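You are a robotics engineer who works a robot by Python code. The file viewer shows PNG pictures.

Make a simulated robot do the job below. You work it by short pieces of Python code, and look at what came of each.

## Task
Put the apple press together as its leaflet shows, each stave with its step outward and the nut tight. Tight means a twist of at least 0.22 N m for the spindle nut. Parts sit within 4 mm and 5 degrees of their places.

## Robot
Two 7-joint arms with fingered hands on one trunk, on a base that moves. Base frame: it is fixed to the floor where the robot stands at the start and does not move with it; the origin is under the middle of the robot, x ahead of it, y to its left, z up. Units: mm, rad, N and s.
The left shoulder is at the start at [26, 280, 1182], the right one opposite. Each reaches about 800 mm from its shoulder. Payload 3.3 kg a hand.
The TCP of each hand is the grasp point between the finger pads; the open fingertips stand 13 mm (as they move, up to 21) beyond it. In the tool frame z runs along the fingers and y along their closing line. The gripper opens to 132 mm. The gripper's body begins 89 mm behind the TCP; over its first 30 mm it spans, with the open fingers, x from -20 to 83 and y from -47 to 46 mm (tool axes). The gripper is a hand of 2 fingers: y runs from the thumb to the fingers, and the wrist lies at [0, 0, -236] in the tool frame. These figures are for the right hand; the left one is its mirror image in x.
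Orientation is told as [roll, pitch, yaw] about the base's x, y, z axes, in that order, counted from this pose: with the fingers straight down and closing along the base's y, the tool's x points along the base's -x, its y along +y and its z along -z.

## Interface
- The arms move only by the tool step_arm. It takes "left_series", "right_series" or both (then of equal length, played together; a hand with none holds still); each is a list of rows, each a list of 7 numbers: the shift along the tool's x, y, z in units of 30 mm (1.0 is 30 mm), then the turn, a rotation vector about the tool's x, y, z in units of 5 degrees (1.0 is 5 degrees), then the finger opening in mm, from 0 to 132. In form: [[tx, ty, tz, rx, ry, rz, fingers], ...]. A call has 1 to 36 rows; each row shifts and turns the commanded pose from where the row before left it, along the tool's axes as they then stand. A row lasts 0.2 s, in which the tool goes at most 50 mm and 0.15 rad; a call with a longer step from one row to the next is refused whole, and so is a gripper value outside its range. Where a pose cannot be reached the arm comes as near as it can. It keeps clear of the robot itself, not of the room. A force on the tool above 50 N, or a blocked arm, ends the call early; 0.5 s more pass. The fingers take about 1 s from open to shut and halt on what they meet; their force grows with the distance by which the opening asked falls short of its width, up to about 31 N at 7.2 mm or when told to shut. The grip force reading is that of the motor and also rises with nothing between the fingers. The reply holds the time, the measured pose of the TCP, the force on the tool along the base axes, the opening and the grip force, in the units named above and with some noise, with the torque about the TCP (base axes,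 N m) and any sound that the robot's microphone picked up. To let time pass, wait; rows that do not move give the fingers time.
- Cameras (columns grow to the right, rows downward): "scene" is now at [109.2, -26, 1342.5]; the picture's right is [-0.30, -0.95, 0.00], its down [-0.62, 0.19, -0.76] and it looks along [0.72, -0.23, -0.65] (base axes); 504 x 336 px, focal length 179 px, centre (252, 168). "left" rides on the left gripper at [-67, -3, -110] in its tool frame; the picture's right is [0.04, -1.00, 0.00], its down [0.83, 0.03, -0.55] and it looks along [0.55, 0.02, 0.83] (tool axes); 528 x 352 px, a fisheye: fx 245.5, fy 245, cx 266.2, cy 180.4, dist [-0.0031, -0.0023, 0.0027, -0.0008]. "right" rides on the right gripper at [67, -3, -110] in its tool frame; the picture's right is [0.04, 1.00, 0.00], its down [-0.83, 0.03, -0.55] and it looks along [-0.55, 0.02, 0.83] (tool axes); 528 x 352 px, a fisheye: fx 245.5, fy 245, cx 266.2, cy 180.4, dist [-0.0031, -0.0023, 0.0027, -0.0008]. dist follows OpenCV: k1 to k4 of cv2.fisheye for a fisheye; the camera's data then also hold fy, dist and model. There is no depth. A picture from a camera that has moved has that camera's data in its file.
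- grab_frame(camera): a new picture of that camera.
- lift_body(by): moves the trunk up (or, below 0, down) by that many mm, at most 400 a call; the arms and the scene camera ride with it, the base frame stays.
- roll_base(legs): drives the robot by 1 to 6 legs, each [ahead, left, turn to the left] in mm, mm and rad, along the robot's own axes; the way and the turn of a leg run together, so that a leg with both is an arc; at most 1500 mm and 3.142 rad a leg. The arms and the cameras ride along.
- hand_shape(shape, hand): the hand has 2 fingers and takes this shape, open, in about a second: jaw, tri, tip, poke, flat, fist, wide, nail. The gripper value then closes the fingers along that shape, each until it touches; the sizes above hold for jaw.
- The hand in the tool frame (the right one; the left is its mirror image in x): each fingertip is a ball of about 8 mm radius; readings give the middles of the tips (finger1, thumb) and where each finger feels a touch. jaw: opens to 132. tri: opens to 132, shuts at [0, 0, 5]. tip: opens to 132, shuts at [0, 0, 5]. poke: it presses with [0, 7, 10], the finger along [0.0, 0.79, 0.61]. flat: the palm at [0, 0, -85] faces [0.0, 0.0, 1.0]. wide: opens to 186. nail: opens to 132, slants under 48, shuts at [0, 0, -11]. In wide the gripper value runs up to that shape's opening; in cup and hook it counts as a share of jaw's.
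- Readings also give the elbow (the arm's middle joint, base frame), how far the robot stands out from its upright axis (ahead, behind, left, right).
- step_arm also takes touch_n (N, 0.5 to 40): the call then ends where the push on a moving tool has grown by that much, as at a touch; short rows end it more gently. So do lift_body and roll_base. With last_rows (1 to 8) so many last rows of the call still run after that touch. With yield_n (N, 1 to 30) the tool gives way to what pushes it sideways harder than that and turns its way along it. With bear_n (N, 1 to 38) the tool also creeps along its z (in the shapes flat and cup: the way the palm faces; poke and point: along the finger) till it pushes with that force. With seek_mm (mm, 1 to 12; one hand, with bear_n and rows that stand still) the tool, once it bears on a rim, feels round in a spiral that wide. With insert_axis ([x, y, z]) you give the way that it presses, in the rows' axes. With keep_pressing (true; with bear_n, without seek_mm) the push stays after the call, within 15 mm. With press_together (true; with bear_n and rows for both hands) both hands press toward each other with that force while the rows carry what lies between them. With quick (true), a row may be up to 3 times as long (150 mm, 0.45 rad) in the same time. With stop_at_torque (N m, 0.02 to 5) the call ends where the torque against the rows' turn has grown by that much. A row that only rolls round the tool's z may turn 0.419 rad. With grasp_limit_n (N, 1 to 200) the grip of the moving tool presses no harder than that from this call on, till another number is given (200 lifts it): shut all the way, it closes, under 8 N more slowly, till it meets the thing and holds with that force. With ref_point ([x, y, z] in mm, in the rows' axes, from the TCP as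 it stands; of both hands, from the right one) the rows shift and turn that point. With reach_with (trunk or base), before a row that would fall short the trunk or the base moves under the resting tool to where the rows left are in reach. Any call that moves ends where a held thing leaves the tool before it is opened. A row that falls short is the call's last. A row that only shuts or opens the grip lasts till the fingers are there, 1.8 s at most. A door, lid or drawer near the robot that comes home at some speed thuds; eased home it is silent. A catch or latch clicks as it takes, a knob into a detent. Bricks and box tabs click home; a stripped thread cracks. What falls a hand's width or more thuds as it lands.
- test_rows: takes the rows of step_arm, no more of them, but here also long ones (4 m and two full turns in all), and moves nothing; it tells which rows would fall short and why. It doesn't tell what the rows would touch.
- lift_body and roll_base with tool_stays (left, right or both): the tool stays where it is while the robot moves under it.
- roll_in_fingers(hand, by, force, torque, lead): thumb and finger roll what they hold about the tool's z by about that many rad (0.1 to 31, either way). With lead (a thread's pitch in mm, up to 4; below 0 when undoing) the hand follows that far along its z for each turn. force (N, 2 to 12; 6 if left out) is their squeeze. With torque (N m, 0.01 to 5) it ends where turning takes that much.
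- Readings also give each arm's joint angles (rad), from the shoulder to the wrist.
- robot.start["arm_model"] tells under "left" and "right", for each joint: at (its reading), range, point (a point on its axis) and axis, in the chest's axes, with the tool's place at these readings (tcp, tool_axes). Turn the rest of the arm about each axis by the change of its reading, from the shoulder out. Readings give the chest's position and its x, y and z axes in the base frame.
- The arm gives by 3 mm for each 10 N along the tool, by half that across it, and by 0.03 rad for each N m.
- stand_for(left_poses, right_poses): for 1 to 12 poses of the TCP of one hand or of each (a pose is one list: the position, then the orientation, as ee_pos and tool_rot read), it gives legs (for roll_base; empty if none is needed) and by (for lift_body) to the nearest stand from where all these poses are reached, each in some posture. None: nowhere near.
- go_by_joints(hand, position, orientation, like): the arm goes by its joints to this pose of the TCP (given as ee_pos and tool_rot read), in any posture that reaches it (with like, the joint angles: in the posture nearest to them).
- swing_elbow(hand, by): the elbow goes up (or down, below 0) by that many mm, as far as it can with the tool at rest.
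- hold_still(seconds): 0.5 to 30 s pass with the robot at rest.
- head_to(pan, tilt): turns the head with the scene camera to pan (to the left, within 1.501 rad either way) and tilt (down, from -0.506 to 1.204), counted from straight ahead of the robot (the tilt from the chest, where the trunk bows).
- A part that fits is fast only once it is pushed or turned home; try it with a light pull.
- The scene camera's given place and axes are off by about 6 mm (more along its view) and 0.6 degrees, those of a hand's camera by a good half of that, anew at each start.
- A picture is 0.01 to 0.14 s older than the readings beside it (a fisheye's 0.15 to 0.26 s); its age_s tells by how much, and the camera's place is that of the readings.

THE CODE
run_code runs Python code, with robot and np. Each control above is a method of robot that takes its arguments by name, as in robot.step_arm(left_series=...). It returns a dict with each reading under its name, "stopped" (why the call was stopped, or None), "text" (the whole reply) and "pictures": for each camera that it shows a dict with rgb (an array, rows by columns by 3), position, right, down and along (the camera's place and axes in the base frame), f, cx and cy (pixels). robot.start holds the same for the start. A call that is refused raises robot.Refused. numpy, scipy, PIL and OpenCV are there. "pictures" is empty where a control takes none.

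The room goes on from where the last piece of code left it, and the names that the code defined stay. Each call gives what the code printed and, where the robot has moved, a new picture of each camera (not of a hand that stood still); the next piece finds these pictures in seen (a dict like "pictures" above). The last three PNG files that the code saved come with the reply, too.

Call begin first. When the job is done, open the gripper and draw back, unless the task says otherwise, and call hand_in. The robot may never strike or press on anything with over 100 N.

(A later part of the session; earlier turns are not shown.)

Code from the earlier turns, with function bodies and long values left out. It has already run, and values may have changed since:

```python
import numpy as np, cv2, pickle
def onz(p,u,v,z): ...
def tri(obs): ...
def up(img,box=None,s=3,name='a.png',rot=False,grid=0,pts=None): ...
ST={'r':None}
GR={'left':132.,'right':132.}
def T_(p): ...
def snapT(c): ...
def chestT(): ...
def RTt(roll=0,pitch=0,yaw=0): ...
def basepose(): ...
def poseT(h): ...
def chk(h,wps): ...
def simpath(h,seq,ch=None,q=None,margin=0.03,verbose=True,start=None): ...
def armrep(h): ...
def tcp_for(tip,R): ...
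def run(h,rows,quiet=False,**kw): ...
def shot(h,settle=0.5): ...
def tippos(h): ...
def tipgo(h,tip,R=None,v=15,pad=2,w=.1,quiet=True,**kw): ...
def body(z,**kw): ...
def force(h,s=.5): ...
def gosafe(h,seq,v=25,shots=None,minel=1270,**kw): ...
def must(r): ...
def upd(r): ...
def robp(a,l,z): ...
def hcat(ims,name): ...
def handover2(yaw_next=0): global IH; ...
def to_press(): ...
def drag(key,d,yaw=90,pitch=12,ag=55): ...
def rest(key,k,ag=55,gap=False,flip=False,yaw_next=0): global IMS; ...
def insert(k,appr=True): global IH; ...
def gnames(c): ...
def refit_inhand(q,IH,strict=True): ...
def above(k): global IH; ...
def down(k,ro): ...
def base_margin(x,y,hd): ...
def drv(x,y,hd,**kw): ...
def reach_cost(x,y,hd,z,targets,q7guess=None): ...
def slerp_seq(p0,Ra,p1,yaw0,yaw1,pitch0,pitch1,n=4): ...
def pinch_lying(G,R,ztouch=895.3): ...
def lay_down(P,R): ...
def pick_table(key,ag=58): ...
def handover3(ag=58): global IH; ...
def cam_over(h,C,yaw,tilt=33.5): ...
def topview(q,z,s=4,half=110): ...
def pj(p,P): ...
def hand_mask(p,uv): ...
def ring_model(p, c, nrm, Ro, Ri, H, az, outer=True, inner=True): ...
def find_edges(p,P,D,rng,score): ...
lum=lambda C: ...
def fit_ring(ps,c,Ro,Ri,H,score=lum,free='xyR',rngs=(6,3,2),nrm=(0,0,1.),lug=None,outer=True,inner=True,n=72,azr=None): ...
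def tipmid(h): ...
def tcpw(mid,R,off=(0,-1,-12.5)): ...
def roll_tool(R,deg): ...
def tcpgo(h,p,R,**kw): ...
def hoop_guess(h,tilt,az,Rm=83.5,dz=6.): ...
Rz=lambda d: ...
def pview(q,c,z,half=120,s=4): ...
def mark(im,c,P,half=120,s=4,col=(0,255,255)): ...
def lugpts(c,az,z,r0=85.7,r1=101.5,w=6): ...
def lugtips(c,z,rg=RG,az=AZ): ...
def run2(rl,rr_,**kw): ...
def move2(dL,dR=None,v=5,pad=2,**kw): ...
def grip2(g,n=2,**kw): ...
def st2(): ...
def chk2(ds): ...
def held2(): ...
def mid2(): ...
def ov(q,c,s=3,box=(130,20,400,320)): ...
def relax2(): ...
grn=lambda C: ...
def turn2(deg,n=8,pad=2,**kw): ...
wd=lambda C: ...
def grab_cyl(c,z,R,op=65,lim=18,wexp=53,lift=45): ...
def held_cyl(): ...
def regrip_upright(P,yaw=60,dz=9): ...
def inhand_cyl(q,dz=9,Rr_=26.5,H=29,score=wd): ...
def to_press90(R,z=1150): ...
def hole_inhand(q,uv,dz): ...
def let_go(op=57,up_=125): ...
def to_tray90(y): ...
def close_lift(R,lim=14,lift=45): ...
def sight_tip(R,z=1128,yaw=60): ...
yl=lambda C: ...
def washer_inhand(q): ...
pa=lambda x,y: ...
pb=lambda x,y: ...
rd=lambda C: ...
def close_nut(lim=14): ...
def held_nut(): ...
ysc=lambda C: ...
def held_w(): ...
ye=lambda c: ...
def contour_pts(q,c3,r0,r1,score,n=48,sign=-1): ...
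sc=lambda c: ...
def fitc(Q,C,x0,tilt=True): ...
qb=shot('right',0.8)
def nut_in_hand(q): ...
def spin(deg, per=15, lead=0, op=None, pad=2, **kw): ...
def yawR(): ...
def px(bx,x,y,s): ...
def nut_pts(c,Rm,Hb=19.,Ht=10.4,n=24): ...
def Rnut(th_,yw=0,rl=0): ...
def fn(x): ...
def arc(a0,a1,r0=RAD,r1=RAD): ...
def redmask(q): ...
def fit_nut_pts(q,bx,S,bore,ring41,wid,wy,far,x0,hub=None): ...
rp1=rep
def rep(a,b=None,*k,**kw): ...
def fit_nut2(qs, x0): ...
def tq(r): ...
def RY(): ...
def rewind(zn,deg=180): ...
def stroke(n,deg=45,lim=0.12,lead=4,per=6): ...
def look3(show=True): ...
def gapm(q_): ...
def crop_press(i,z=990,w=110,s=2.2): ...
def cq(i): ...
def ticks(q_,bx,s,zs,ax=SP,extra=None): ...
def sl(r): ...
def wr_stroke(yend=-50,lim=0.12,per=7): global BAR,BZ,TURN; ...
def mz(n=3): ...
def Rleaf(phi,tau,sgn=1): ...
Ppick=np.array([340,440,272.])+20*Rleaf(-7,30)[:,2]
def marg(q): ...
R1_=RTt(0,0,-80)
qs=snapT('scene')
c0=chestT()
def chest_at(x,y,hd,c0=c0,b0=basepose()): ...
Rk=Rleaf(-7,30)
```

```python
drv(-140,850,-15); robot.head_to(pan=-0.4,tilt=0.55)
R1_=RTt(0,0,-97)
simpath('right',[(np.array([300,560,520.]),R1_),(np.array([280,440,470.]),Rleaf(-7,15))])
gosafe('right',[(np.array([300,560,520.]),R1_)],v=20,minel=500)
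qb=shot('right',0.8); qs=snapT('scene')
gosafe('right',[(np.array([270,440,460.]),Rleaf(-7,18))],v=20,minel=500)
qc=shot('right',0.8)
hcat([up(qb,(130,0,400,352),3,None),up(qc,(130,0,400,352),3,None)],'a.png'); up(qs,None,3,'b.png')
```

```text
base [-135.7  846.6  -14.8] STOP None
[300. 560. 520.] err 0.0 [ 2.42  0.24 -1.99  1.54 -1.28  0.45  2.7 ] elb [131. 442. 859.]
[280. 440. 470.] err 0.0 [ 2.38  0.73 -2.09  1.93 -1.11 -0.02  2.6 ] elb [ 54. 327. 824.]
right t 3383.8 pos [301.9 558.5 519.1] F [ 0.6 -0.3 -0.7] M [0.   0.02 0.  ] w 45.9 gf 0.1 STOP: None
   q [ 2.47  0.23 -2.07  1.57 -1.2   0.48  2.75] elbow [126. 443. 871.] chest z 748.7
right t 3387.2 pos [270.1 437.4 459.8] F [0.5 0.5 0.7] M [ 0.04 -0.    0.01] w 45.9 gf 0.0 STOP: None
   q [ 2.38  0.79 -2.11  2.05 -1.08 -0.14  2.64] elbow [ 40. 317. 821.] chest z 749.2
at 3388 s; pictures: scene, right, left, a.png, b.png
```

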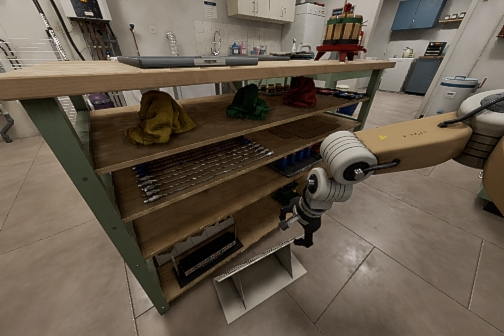

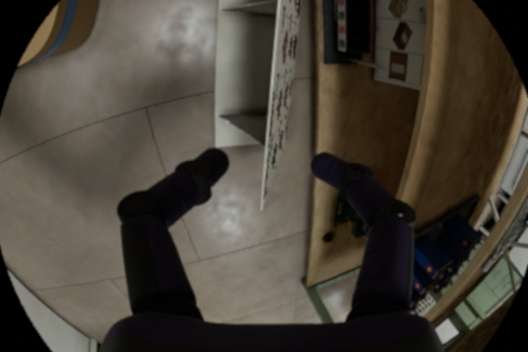

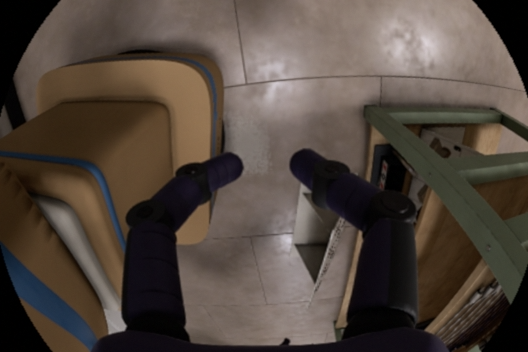

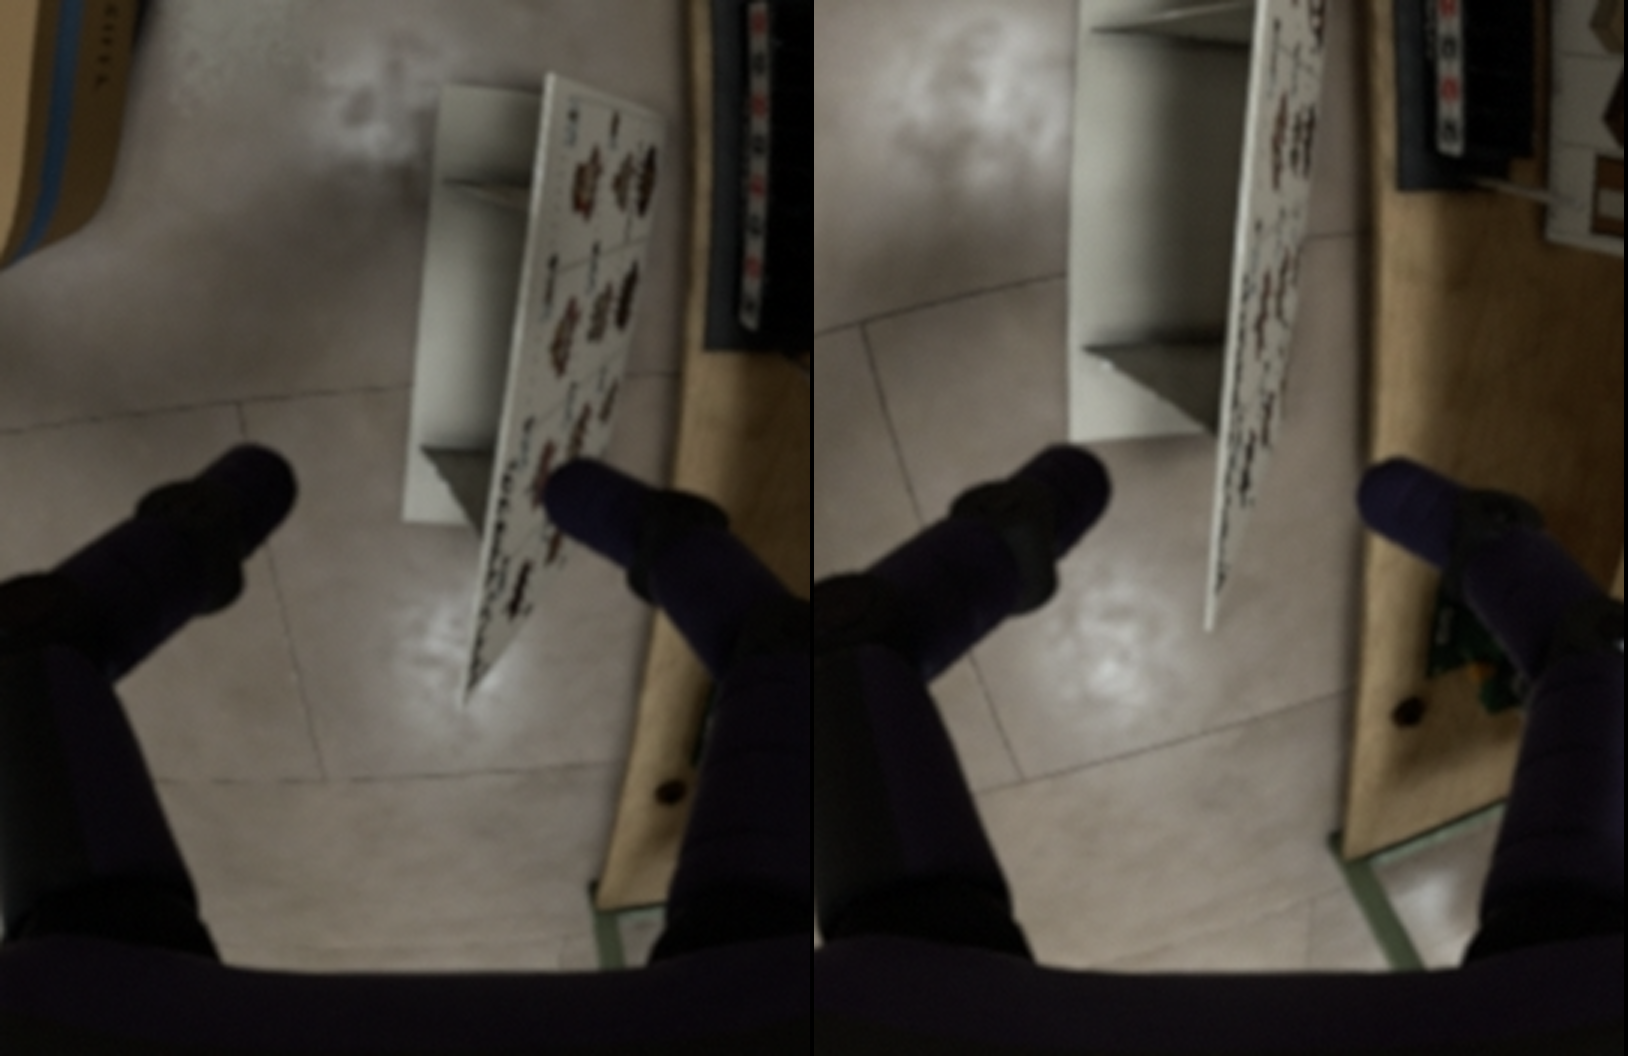

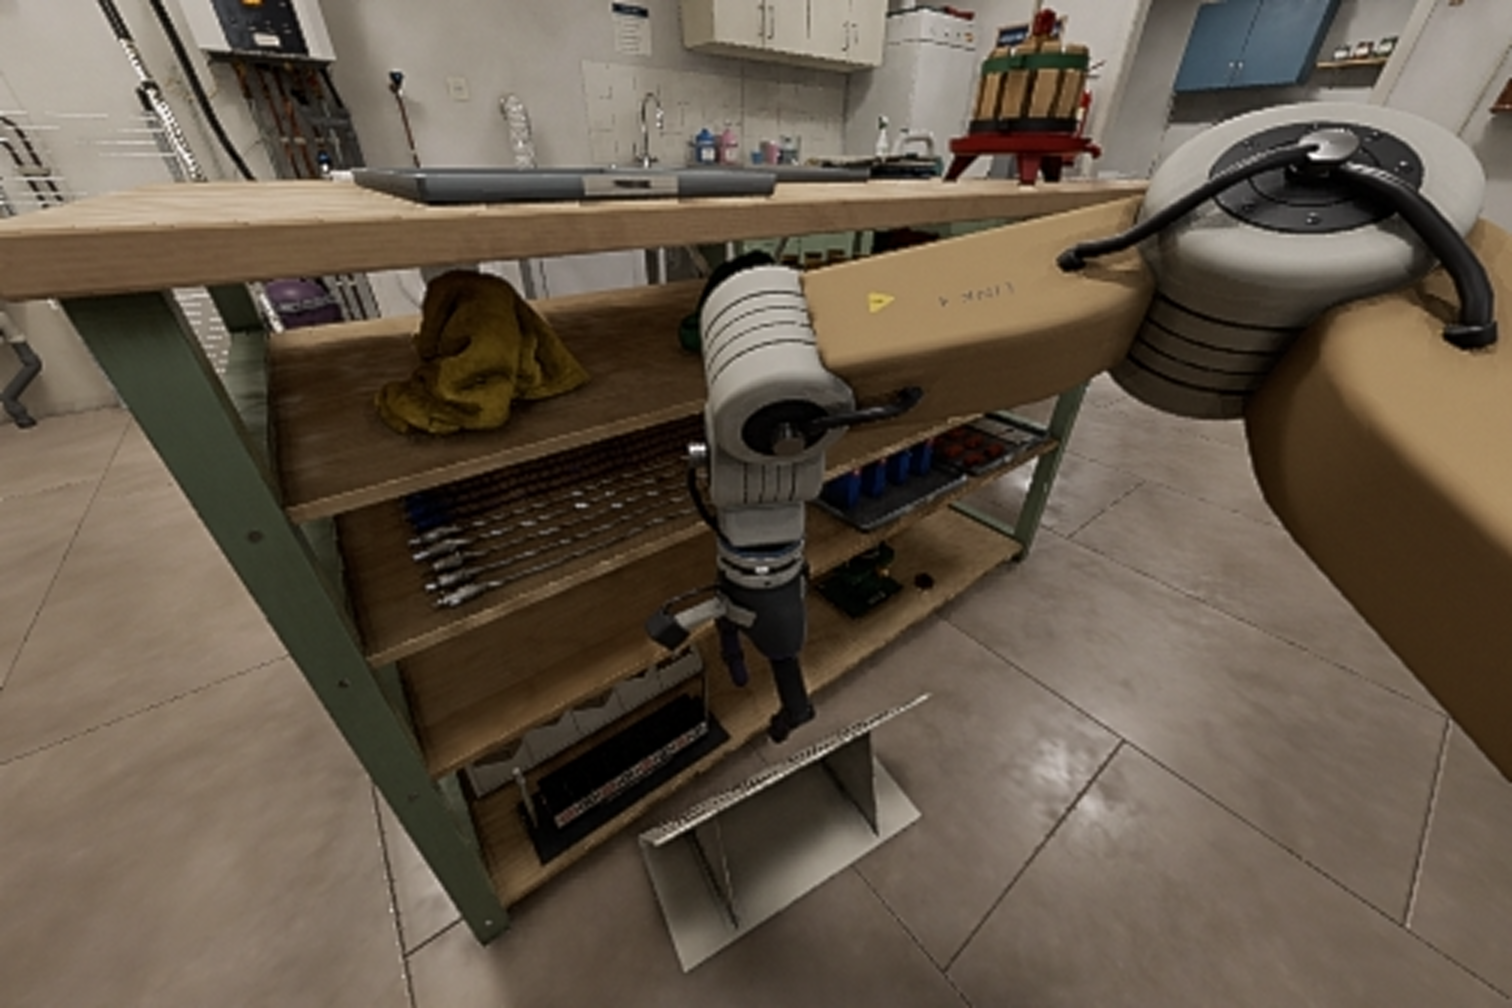

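```python
f_=lambda x,y,o=130:px((o,0),x,y,3)
Cf=tri([(qb,*f_(466,707)),(qc,*f_(1209-814,632))]); print(Cf)
Cf2=tri([(qb,*f_(466,707)),(qc,*f_(1209-814,632)),(qs,*f_(932,695,0))]); print(Cf2)
Cn=tri([(qb,*f_(551,74)),(qs,*f_(640,837,0))]); print(Cn)
for z_ in (265,272,280): print(z_,onz(qb,*f_(466,707),z_).round(),onz(qb,*f_(551,74),z_).round(),onz(qc,*f_(1209-814,632),z_).round(),onz(qc,*f_(1263-814,2),z_).round())
print('foot',onz(qb,*f_(441,84),3).round(),onz(qb,*f_(404,520),3).round(),onz(qc,*f_(1070-814,443),3).round(),'front',onz(qb,*f_(667,114),8).round())
```

```text
(array([315.84, 188.07, 219.84]), [0.5, 0.7])
(array([310.76, 248.99, 281.13]), [2.1, 5.5, 1.4])
(array([377.27, 655.76, 297.95]), [11.8, 5.2])
265 [314. 237. 265.] [375. 643. 265.] [307. 229. 265.] [358. 547. 265.]
272 [314. 244. 272.] [373. 643. 272.] [305. 235. 272.] [355. 546. 272.]
280 [313. 253. 280.] [372. 642. 280.] [303. 243. 280.] [352. 545. 280.]
foot [335. 649.   3.] [268. 237.   3.] [266. 236.   3.] front [522. 621.   8.]
at 3388 s; pictures: none, as the robot has not moved
```

```python
PHI=-8.8; Rk=Rleaf(PHI,28); E0=np.array([342,440,268.])
r=run('right',[[0,0,0,0,0,0,56.]]*3,quiet=True); GR['right']=56.
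QE=[]
for s in (-25,25,0):
    gosafe('right',[(tcp_for(E0-65*Rk[:,2]+s*Rk[:,1],Rk),Rk)],v=12,minel=500); QE.append(shot('right',0.8))
ln=E0+np.outer(np.linspace(-205,205,21),Rk[:,0])
hcat([up(q_,(170,0,370,320),3,None,pts=pj(q_,ln)) for q_ in QE],'a.png')
```

```text
right t 3391.8 pos [286.3 450.3 319.1] F [0.6 0.5 0.5] M [-0.01 -0.02 -0.02] w 55.5 gf 0.1 STOP: None
   q [ 1.9   0.76 -2.14  1.91 -0.66 -0.64  2.4 ] elbow [ 58. 315. 708.] chest z 745.1
right t 3394.0 pos [331.3 440.8 342.3] F [-0.4 -0.1  0.5] M [-0.01  0.02  0.  ] w 55.5 gf 0.1 STOP: None
   q [ 1.93  0.7  -2.09  1.75 -0.72 -0.5   2.4 ] elbow [ 72. 331. 724.] chest z 749.7
right t 3395.8 pos [309.7 445.  329.3] F [-0.6  1.   0.1] M [-0.02 -0.04  0.01] w 55.5 gf 0.1 STOP: None
   q [ 1.9   0.73 -2.1   1.82 -0.69 -0.57  2.4 ] elbow [ 66. 323. 714.] chest z 749.7
at 3397 s; pictures: scene, right, a.png
```

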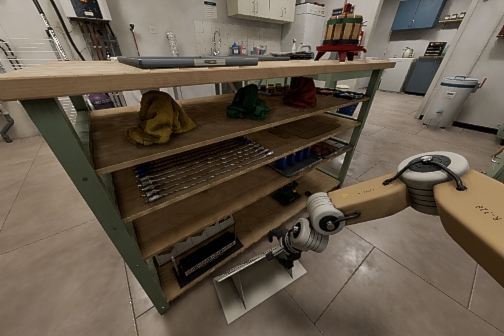

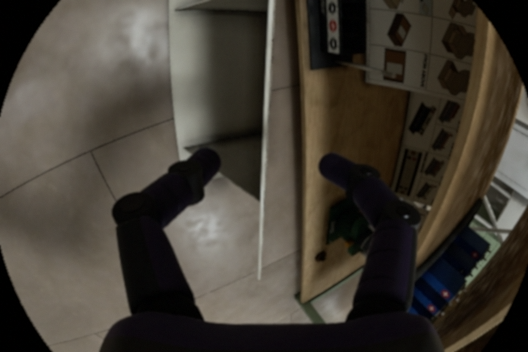

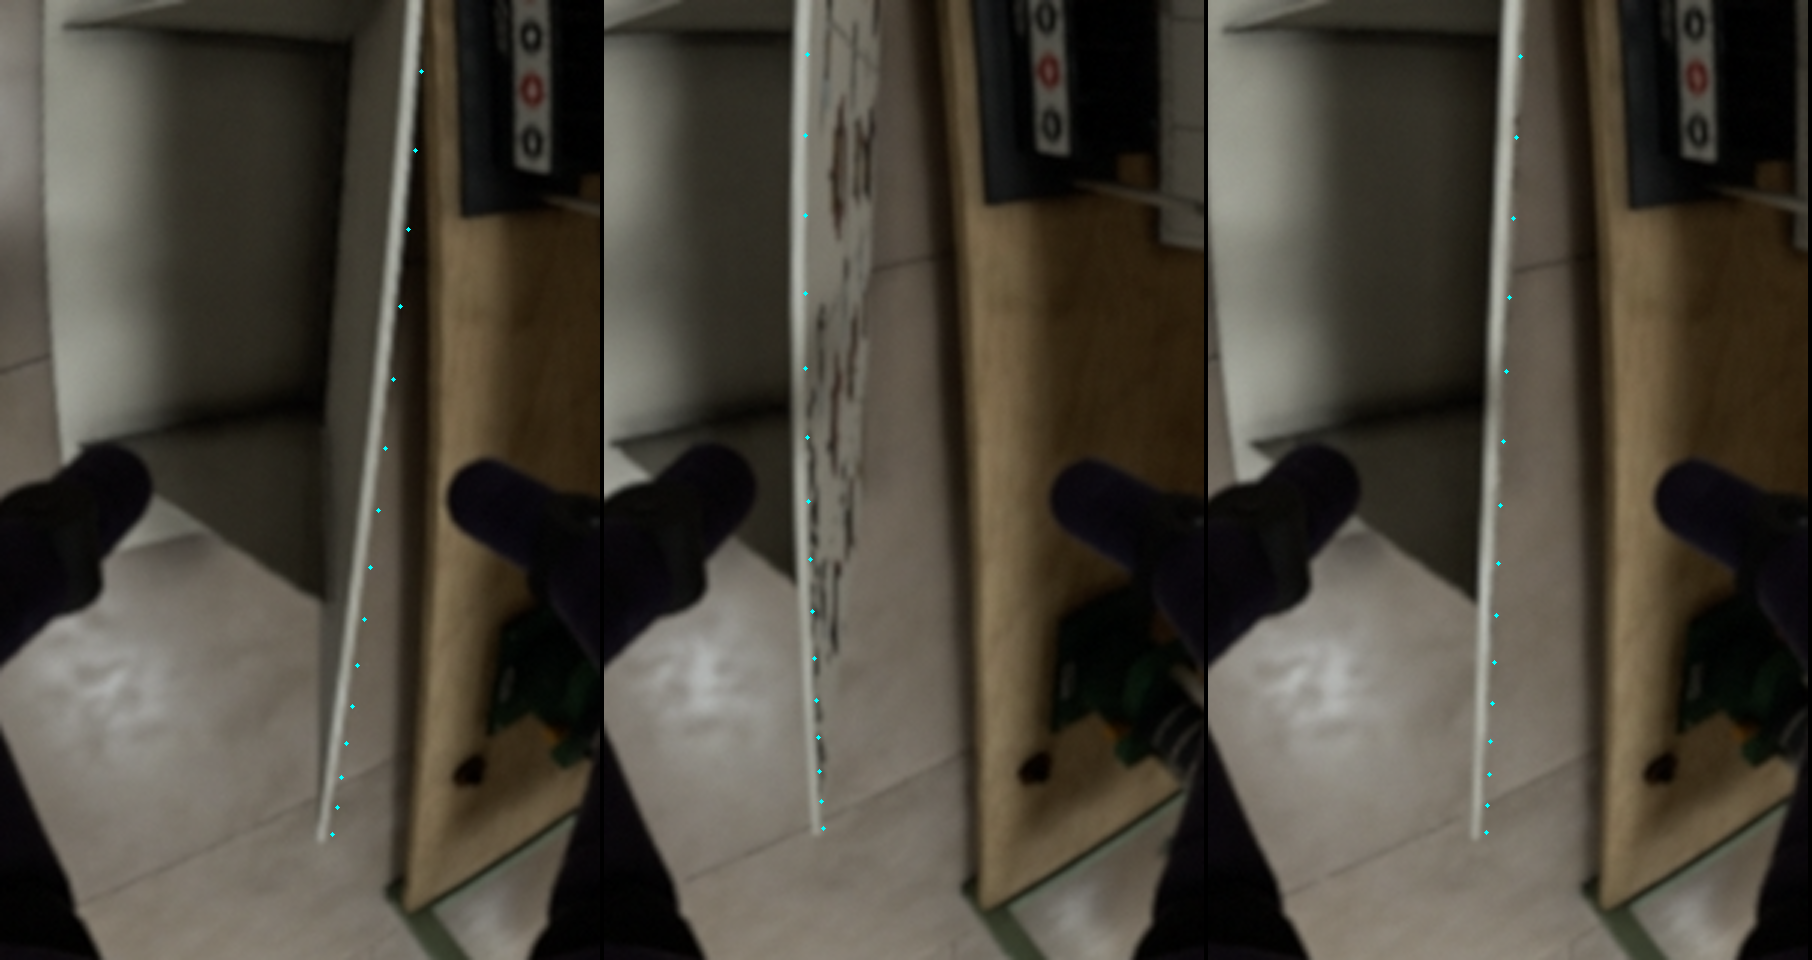

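```python
Rk=Rleaf(PHI,29); E1=E0+4.5*Rk[:,2]-2.6*Rk[:,1]+2*Rk[:,0]
must(tipgo('right',E1-25*Rk[:,2],Rk,v=10,touch_n=4))
must(tipgo('right',E1+35*Rk[:,2],Rk,v=6,touch_n=3)); print(Rk.T@(tippos('right')[0]-E1))
r=run('right',[[0,0,0,0,0,0,20.]]*3,quiet=True); GR['right']=20.
q=shot('right',0.7); up(q,(170,0,370,320),3,'a.png'); print(r.get('right_touch'))
```

```text
[ 0.19  0.16 34.54]
None
at 3405 s; pictures: scene, right, a.png
```

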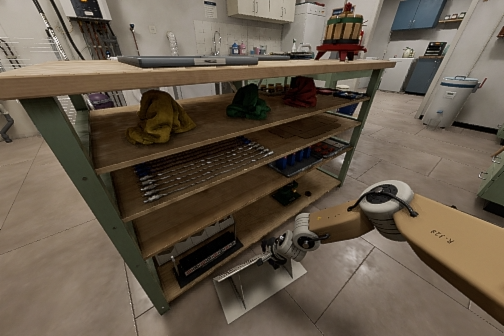

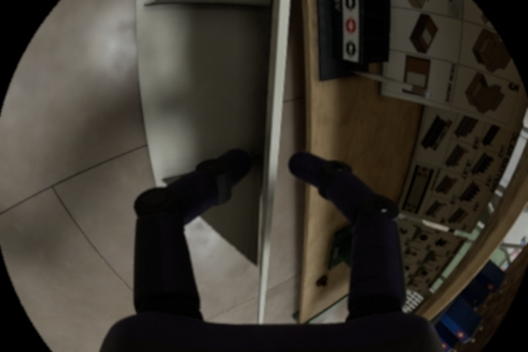

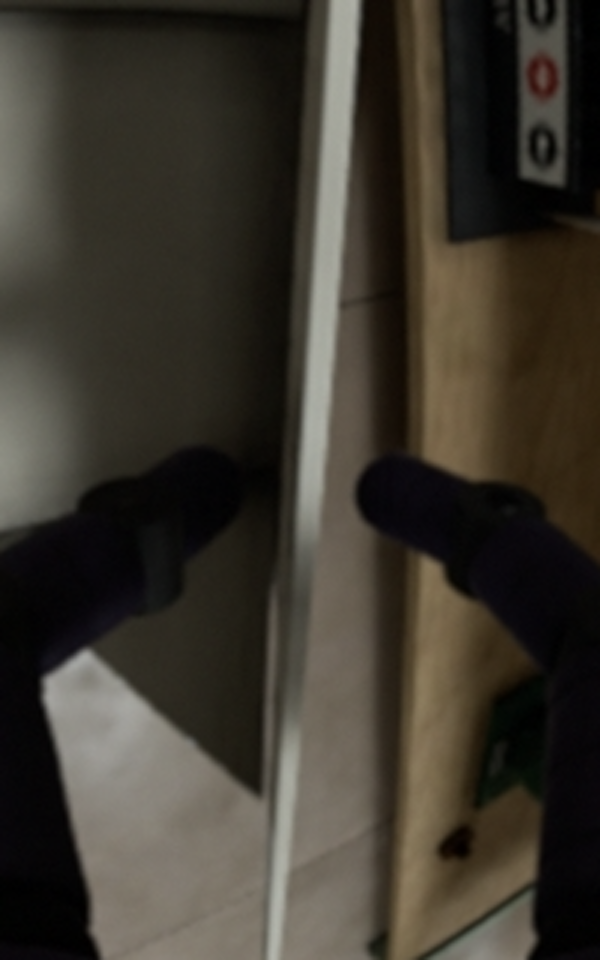

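```python
for g in (12,0):
    r=run('right',[[0,0,0,0,0,0,float(g)]]*4,quiet=True,grasp_limit_n=26)
GR['right']=0.; r=run('right',[[0,0,0,0,0,0,0.]]*4,quiet=True); rp1(r)
P0=tippos('right')[0]
r=tipgo('right',P0+[0,0,15],Rleaf(PHI,24),v=3,w=.02); rp1(r); print(T_(r['right_moment']).round(2))
if not r['stopped']:
    r=tipgo('right',P0+[-10,0,60],Rleaf(PHI,16),v=4,w=.02); rp1(r); print(T_(r['right_moment']).round(2))
q=shot('right',1.0); ql=shot('left',0.3); qs=snapT('scene')
hcat([up(q,(130,0,400,352),2.5,None),up(ql,(200,100,400,352),3.49,None)],'a.png'); up(qs,(170,190,350,336),6,'b.png')
```

```text
None w 0.0 gf 26.0 tips [[-1.2, 5.0, 4.0], [-0.6, -6.9, 3.8]] touch [[-0.3, 0.9, 3.8], [-0.8, -2.0, 4.0]] F [-0.1 -0.3 -0.1] [356.9 440.1 236.6]
None w 0.0 gf 26.8 tips [[-1.2, 5.0, 4.0], [-0.6, -6.9, 3.8]] touch [[-0.8, 1.1, 3.9], [0.2, -2.1, 3.9]] F [ 0.1 -0.3 -2.7] [357.7 440.1 251.7]
[ 0.03 -0.    0.03]
None w 0.0 gf 26.2 tips [[-1.2, 5.0, 4.0], [-0.6, -6.9, 3.8]] touch [[-0.5, 2.0, 4.2], [0.0, -0.9, 4.3]] F [ 0.3  0.1 -3. ] [348.2 439.8 297. ]
[ 0.01 -0.02 -0.02]
at 3416 s; pictures: scene, right, a.png, b.png
```

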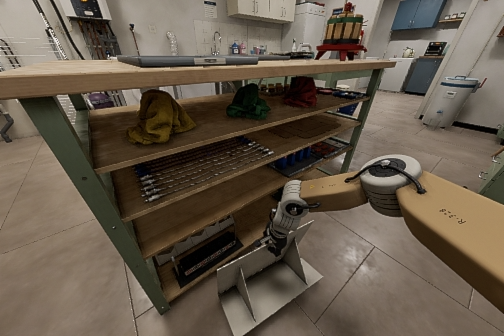

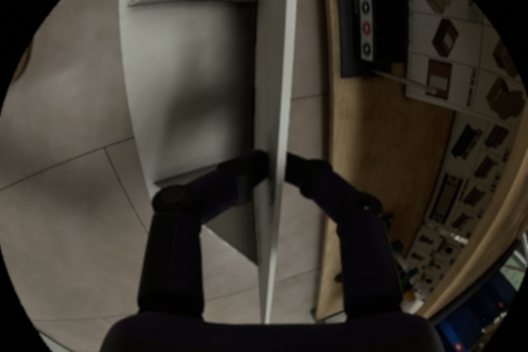

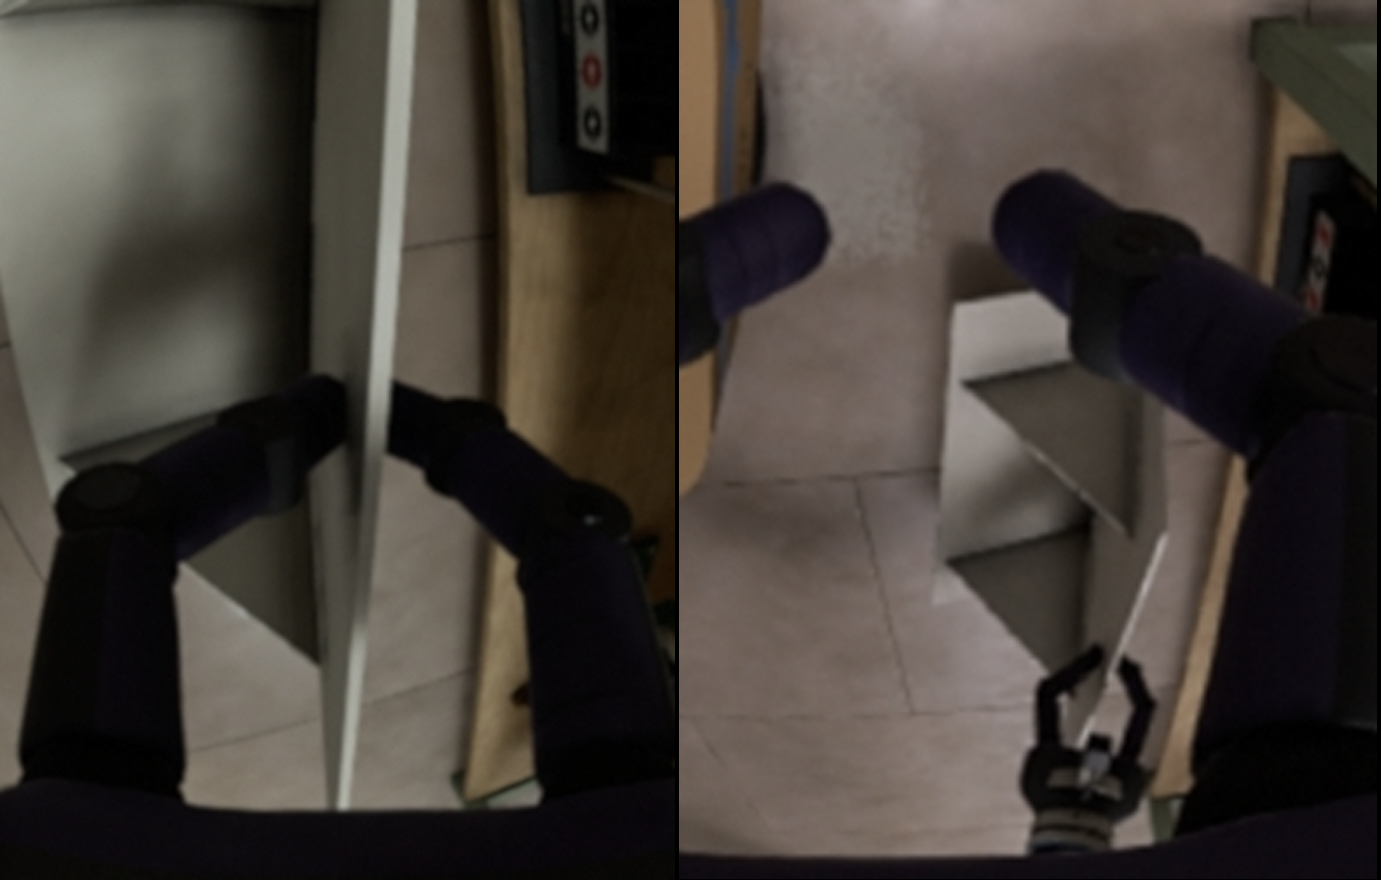

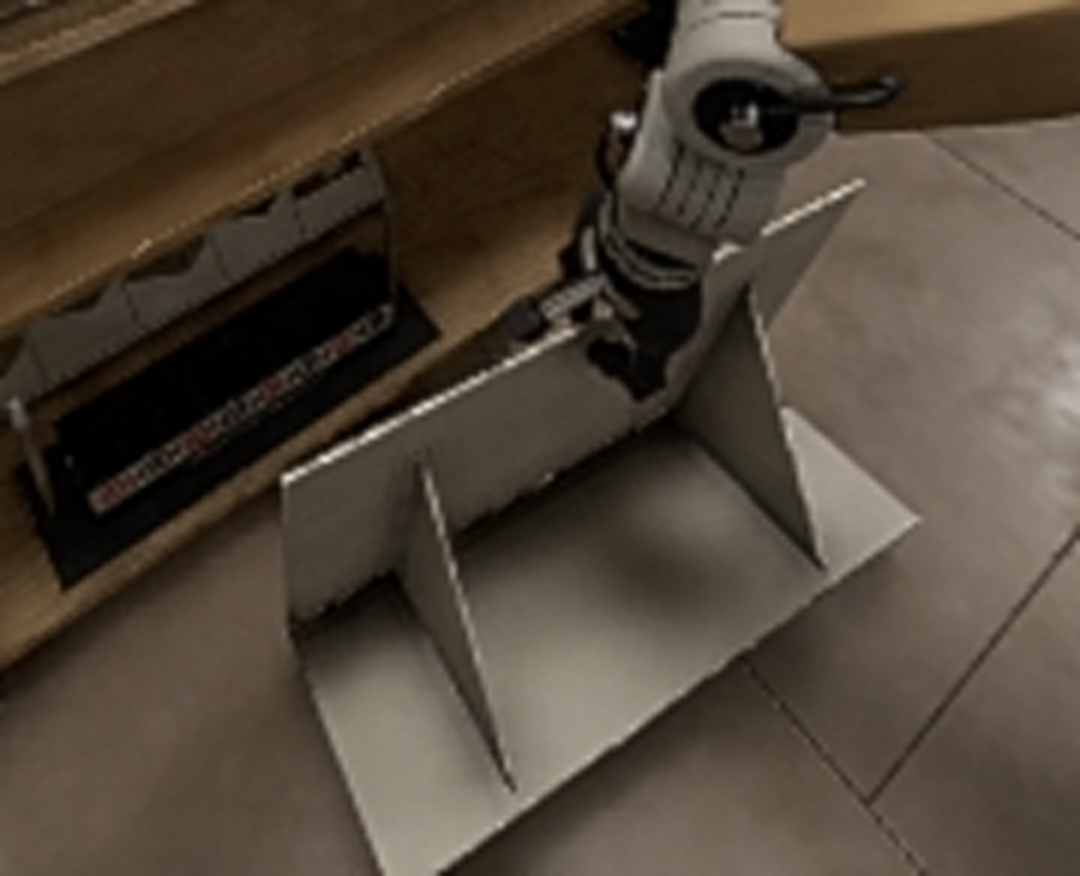

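```python
def edgew(q_):
    L=q_['rgb'].astype(float).mean(-1); out=[]
    for row in (20,60,100):
        p=L[row-3:row+4,250:320].mean(0); k=p.argmax(); h=(p[k]+np.median(p[max(0,k-14):k-7]))/2; a=k
        while a>0 and p[a]>h: a-=1
        b=k
        while b<69 and p[b]>h: b+=1
        out.append((250+(a+b)/2,b-a))
    return out
def held_leaf():
    t=ST['r'].get('right_touch'); assert t and all(x_ is not None for x_ in t),t
Rh=Rleaf(PHI,13)
simpath('right',[(np.array([300,440,520.]),Rh)])
print(chk('right',[(np.array([300,440,520.]),Rh)]))
r=must(tcpgo('right',np.array([300,440,520.]),Rh,v=12,w=.02)); rp1(r); held_leaf()
body(1100); held_leaf(); print(poseT('right')[0].round(),ST['r']['stopped']); armrep('right')
q=shot('right',0.6); up(q,(130,0,400,352),2.5,'a.png')
```

```text
[300. 440. 520.] err 0.0 [ 2.39  0.68 -1.9   1.78 -1.31  0.11  2.56] elb [ 66. 337. 833.]
every row is in reach
None w 0.0 gf 25.6 tips [[-1.2, 5.0, 4.0], [-0.6, -6.9, 3.8]] touch [[-0.2, 0.6, 3.8], [0.4, -2.3, 4.1]] F [-0.4 -0.4 -2.5] [299.2 438.9 519.8]
chest [-122.19  843.69 1098.6 ] STOP None
[301. 439. 869.] None
   q [ 1.84  0.54 -1.65  1.29 -1.46  0.03  2.23] elbow [  42.  379. 1149.] chest z 1098.6
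at 3426 s; pictures: scene, right, left, a.png
```

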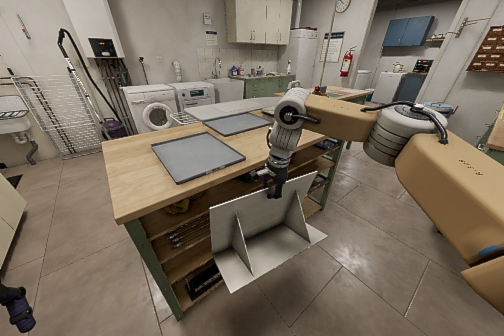

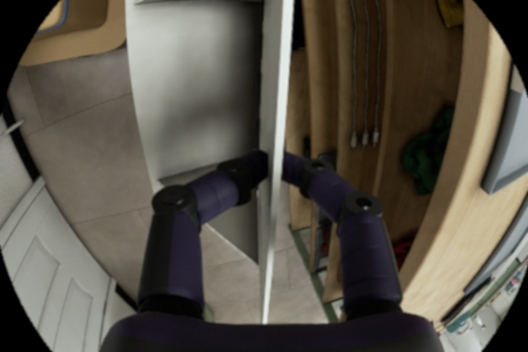

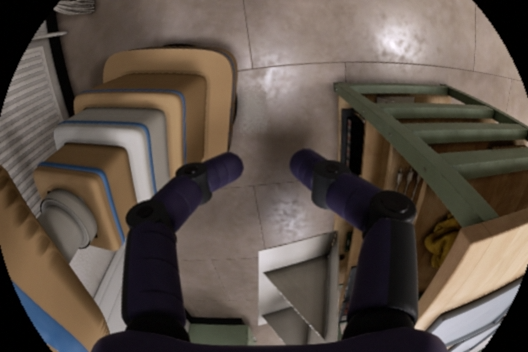

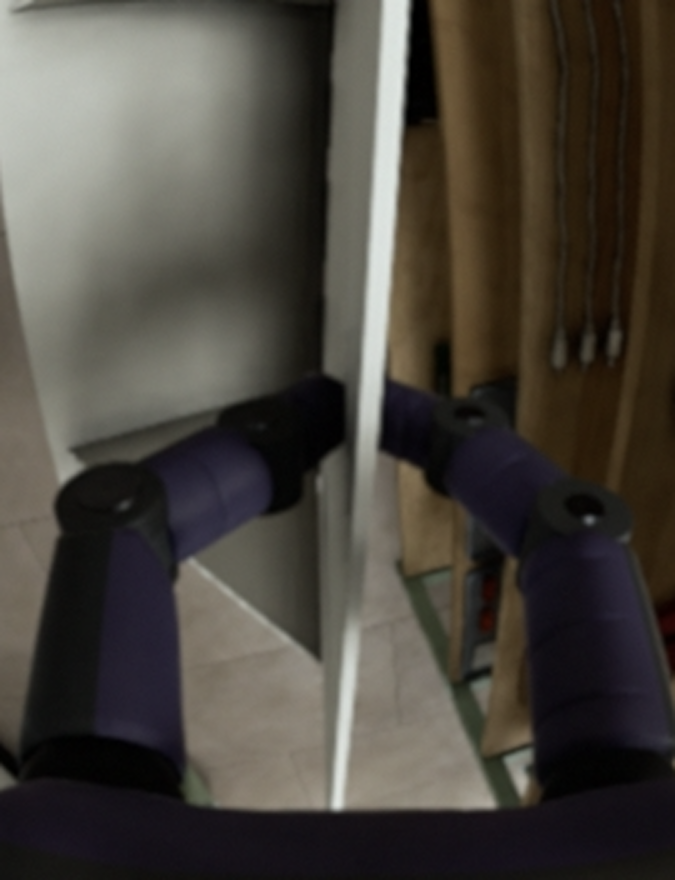

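```python
body(1390); held_leaf(); print(poseT('right')[0].round(),ST['r']['stopped']); armrep('right'); armrep('left'); print(tippos('left')[0].round())
hd0=basepose()[2]
seq=[(robp(470,-330,1215),Rleaf(hd0+10,11)),(robp(420,-370,1215),Rleaf(hd0+60,11)),(robp(380,-390,1215),Rleaf(hd0+110,11))]
simpath('right',seq); print(chk('right',seq))
```

```text
chest [-132.62  847.08 1389.8 ] STOP None
[ 301.  438. 1160.] None
   q [ 1.77  0.5  -1.64  1.19 -1.46  0.02  2.16] elbow [  35.  393. 1441.] chest z 1389.8
   q [ 2.06  0.6  -1.78  2.02 -1.46  0.38  0.01] elbow [ 211. 1195. 1504.] chest z 1389.8
[ 261.  991. 1185.]
[ 235.  408. 1215.] err 0.0 [ 2.06  0.68 -1.89  1.49 -1.44  0.26  2.19] elb [ -19.  358. 1496.]
[ 176.  382. 1215.] err 0.0 [ 2.16  0.88 -2.    1.56 -1.43  0.43  1.19] elb [ -71.  325. 1493.]
[ 132.  373. 1215.] err 0.0 [ 2.28  0.84 -2.25  1.52 -1.44  0.64  0.22] elb [ -74.  333. 1514.]
every row is in reach
at 3430 s; pictures: scene, right, left
```

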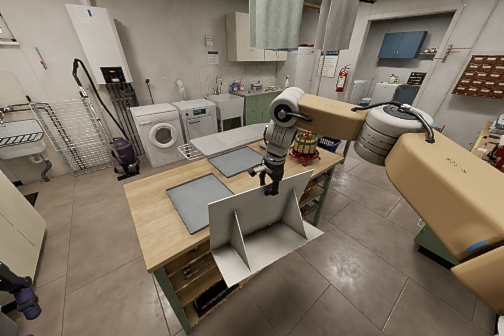

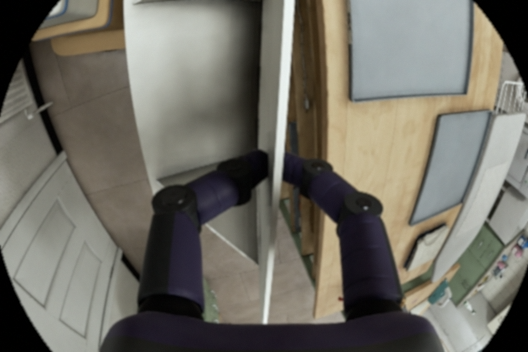

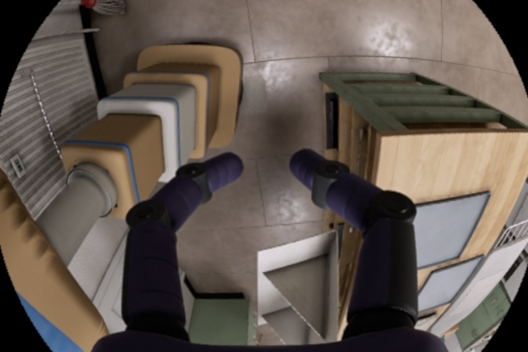

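```python
LEAF=None
for p_,R_w in seq:
    r=must(tcpgo('right',p_,R_w,v=10,w=.05)); held_leaf(); print(poseT('right')[0].round(),np.round(force('right'),1)); armrep('right')
robot.head_to(pan=-0.8,tilt=0.55)
q=shot('right',0.8); ql=shot('left',0.3); qs=snapT('scene'); up(qs,None,3,'a.png')
```

```text
[ 234.  408. 1215.] [ 0.4  0.5 -2.4]
   q [ 2.04  0.7  -1.83  1.51 -1.48  0.24  2.19] elbow [ -26.  356. 1492.] chest z 1390.5
[ 176.  381. 1215.] [-0.3 -0.1 -2.8]
   q [ 2.27  0.87 -2.17  1.62 -1.32  0.5   1.24] elbow [ -80.  329. 1510.] chest z 1389.6
[ 132.  373. 1215.] [-0.5 -0.1 -2.7]
   q [ 2.37  0.81 -2.4   1.57 -1.32  0.7   0.27] elbow [ -81.  340. 1531.] chest z 1389.6
at 3445 s; pictures: scene, right, a.png
```

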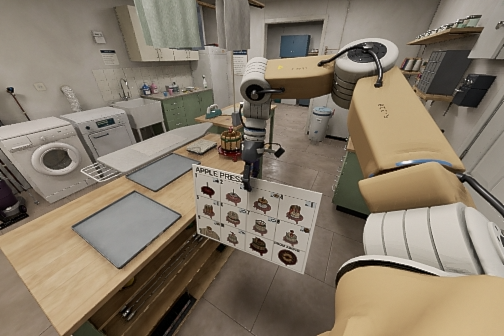

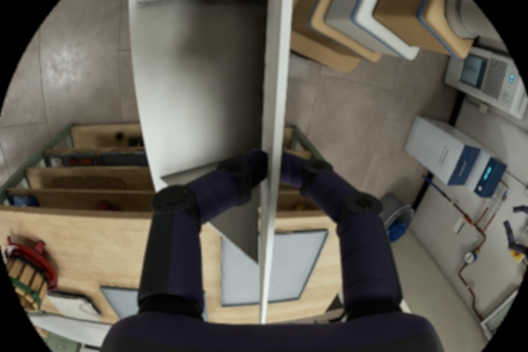

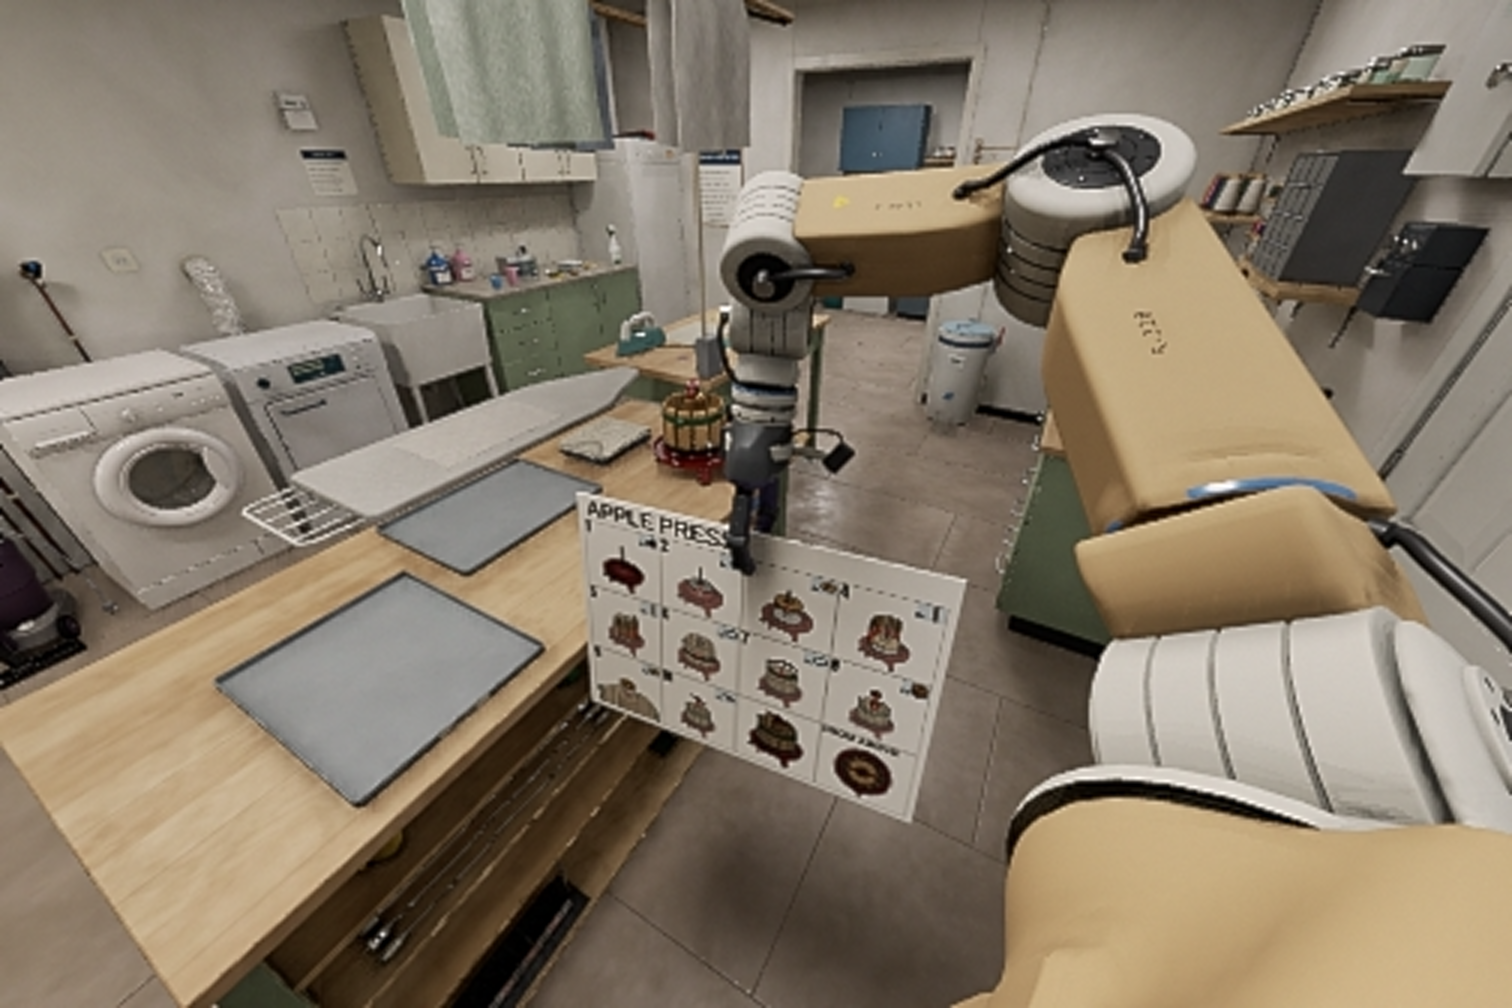

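```python
drv(-80,300,25); held_leaf(); print(poseT('right')[0].round())
drv(-50,-86,70); held_leaf(); print(poseT('right')[0].round(),np.round(force('right'),1)); armrep('right'); armrep('left')
r=upd(robot.swing_elbow(hand='right',by=-45)); print(r['stopped']); armrep('right'); held_leaf()
q=shot('right',1.0); qs=snapT('scene'); up(qs,None,3,'a.png')
```

```text
base [-86.2 302.2  24.7] STOP None
[ 425.  107. 1216.]
base [-50.4 -87.9  69.6] STOP None
[ 451.  134. 1216.] [-0.1  0.1 -2.7]
   q [ 2.37  0.81 -2.4   1.57 -1.32  0.7   0.27] elbow [ 462.  -83. 1530.] chest z 1390.5
   q [ 2.06  0.59 -1.78  2.02 -1.46  0.38  0.01] elbow [-356.  292. 1499.] chest z 1390.5
None
   q [ 2.31  0.84 -2.27  1.54 -1.43  0.65  0.23] elbow [ 471.  -84. 1516.] chest z 1388.9
at 3458 s; pictures: scene, right, left, a.png
```

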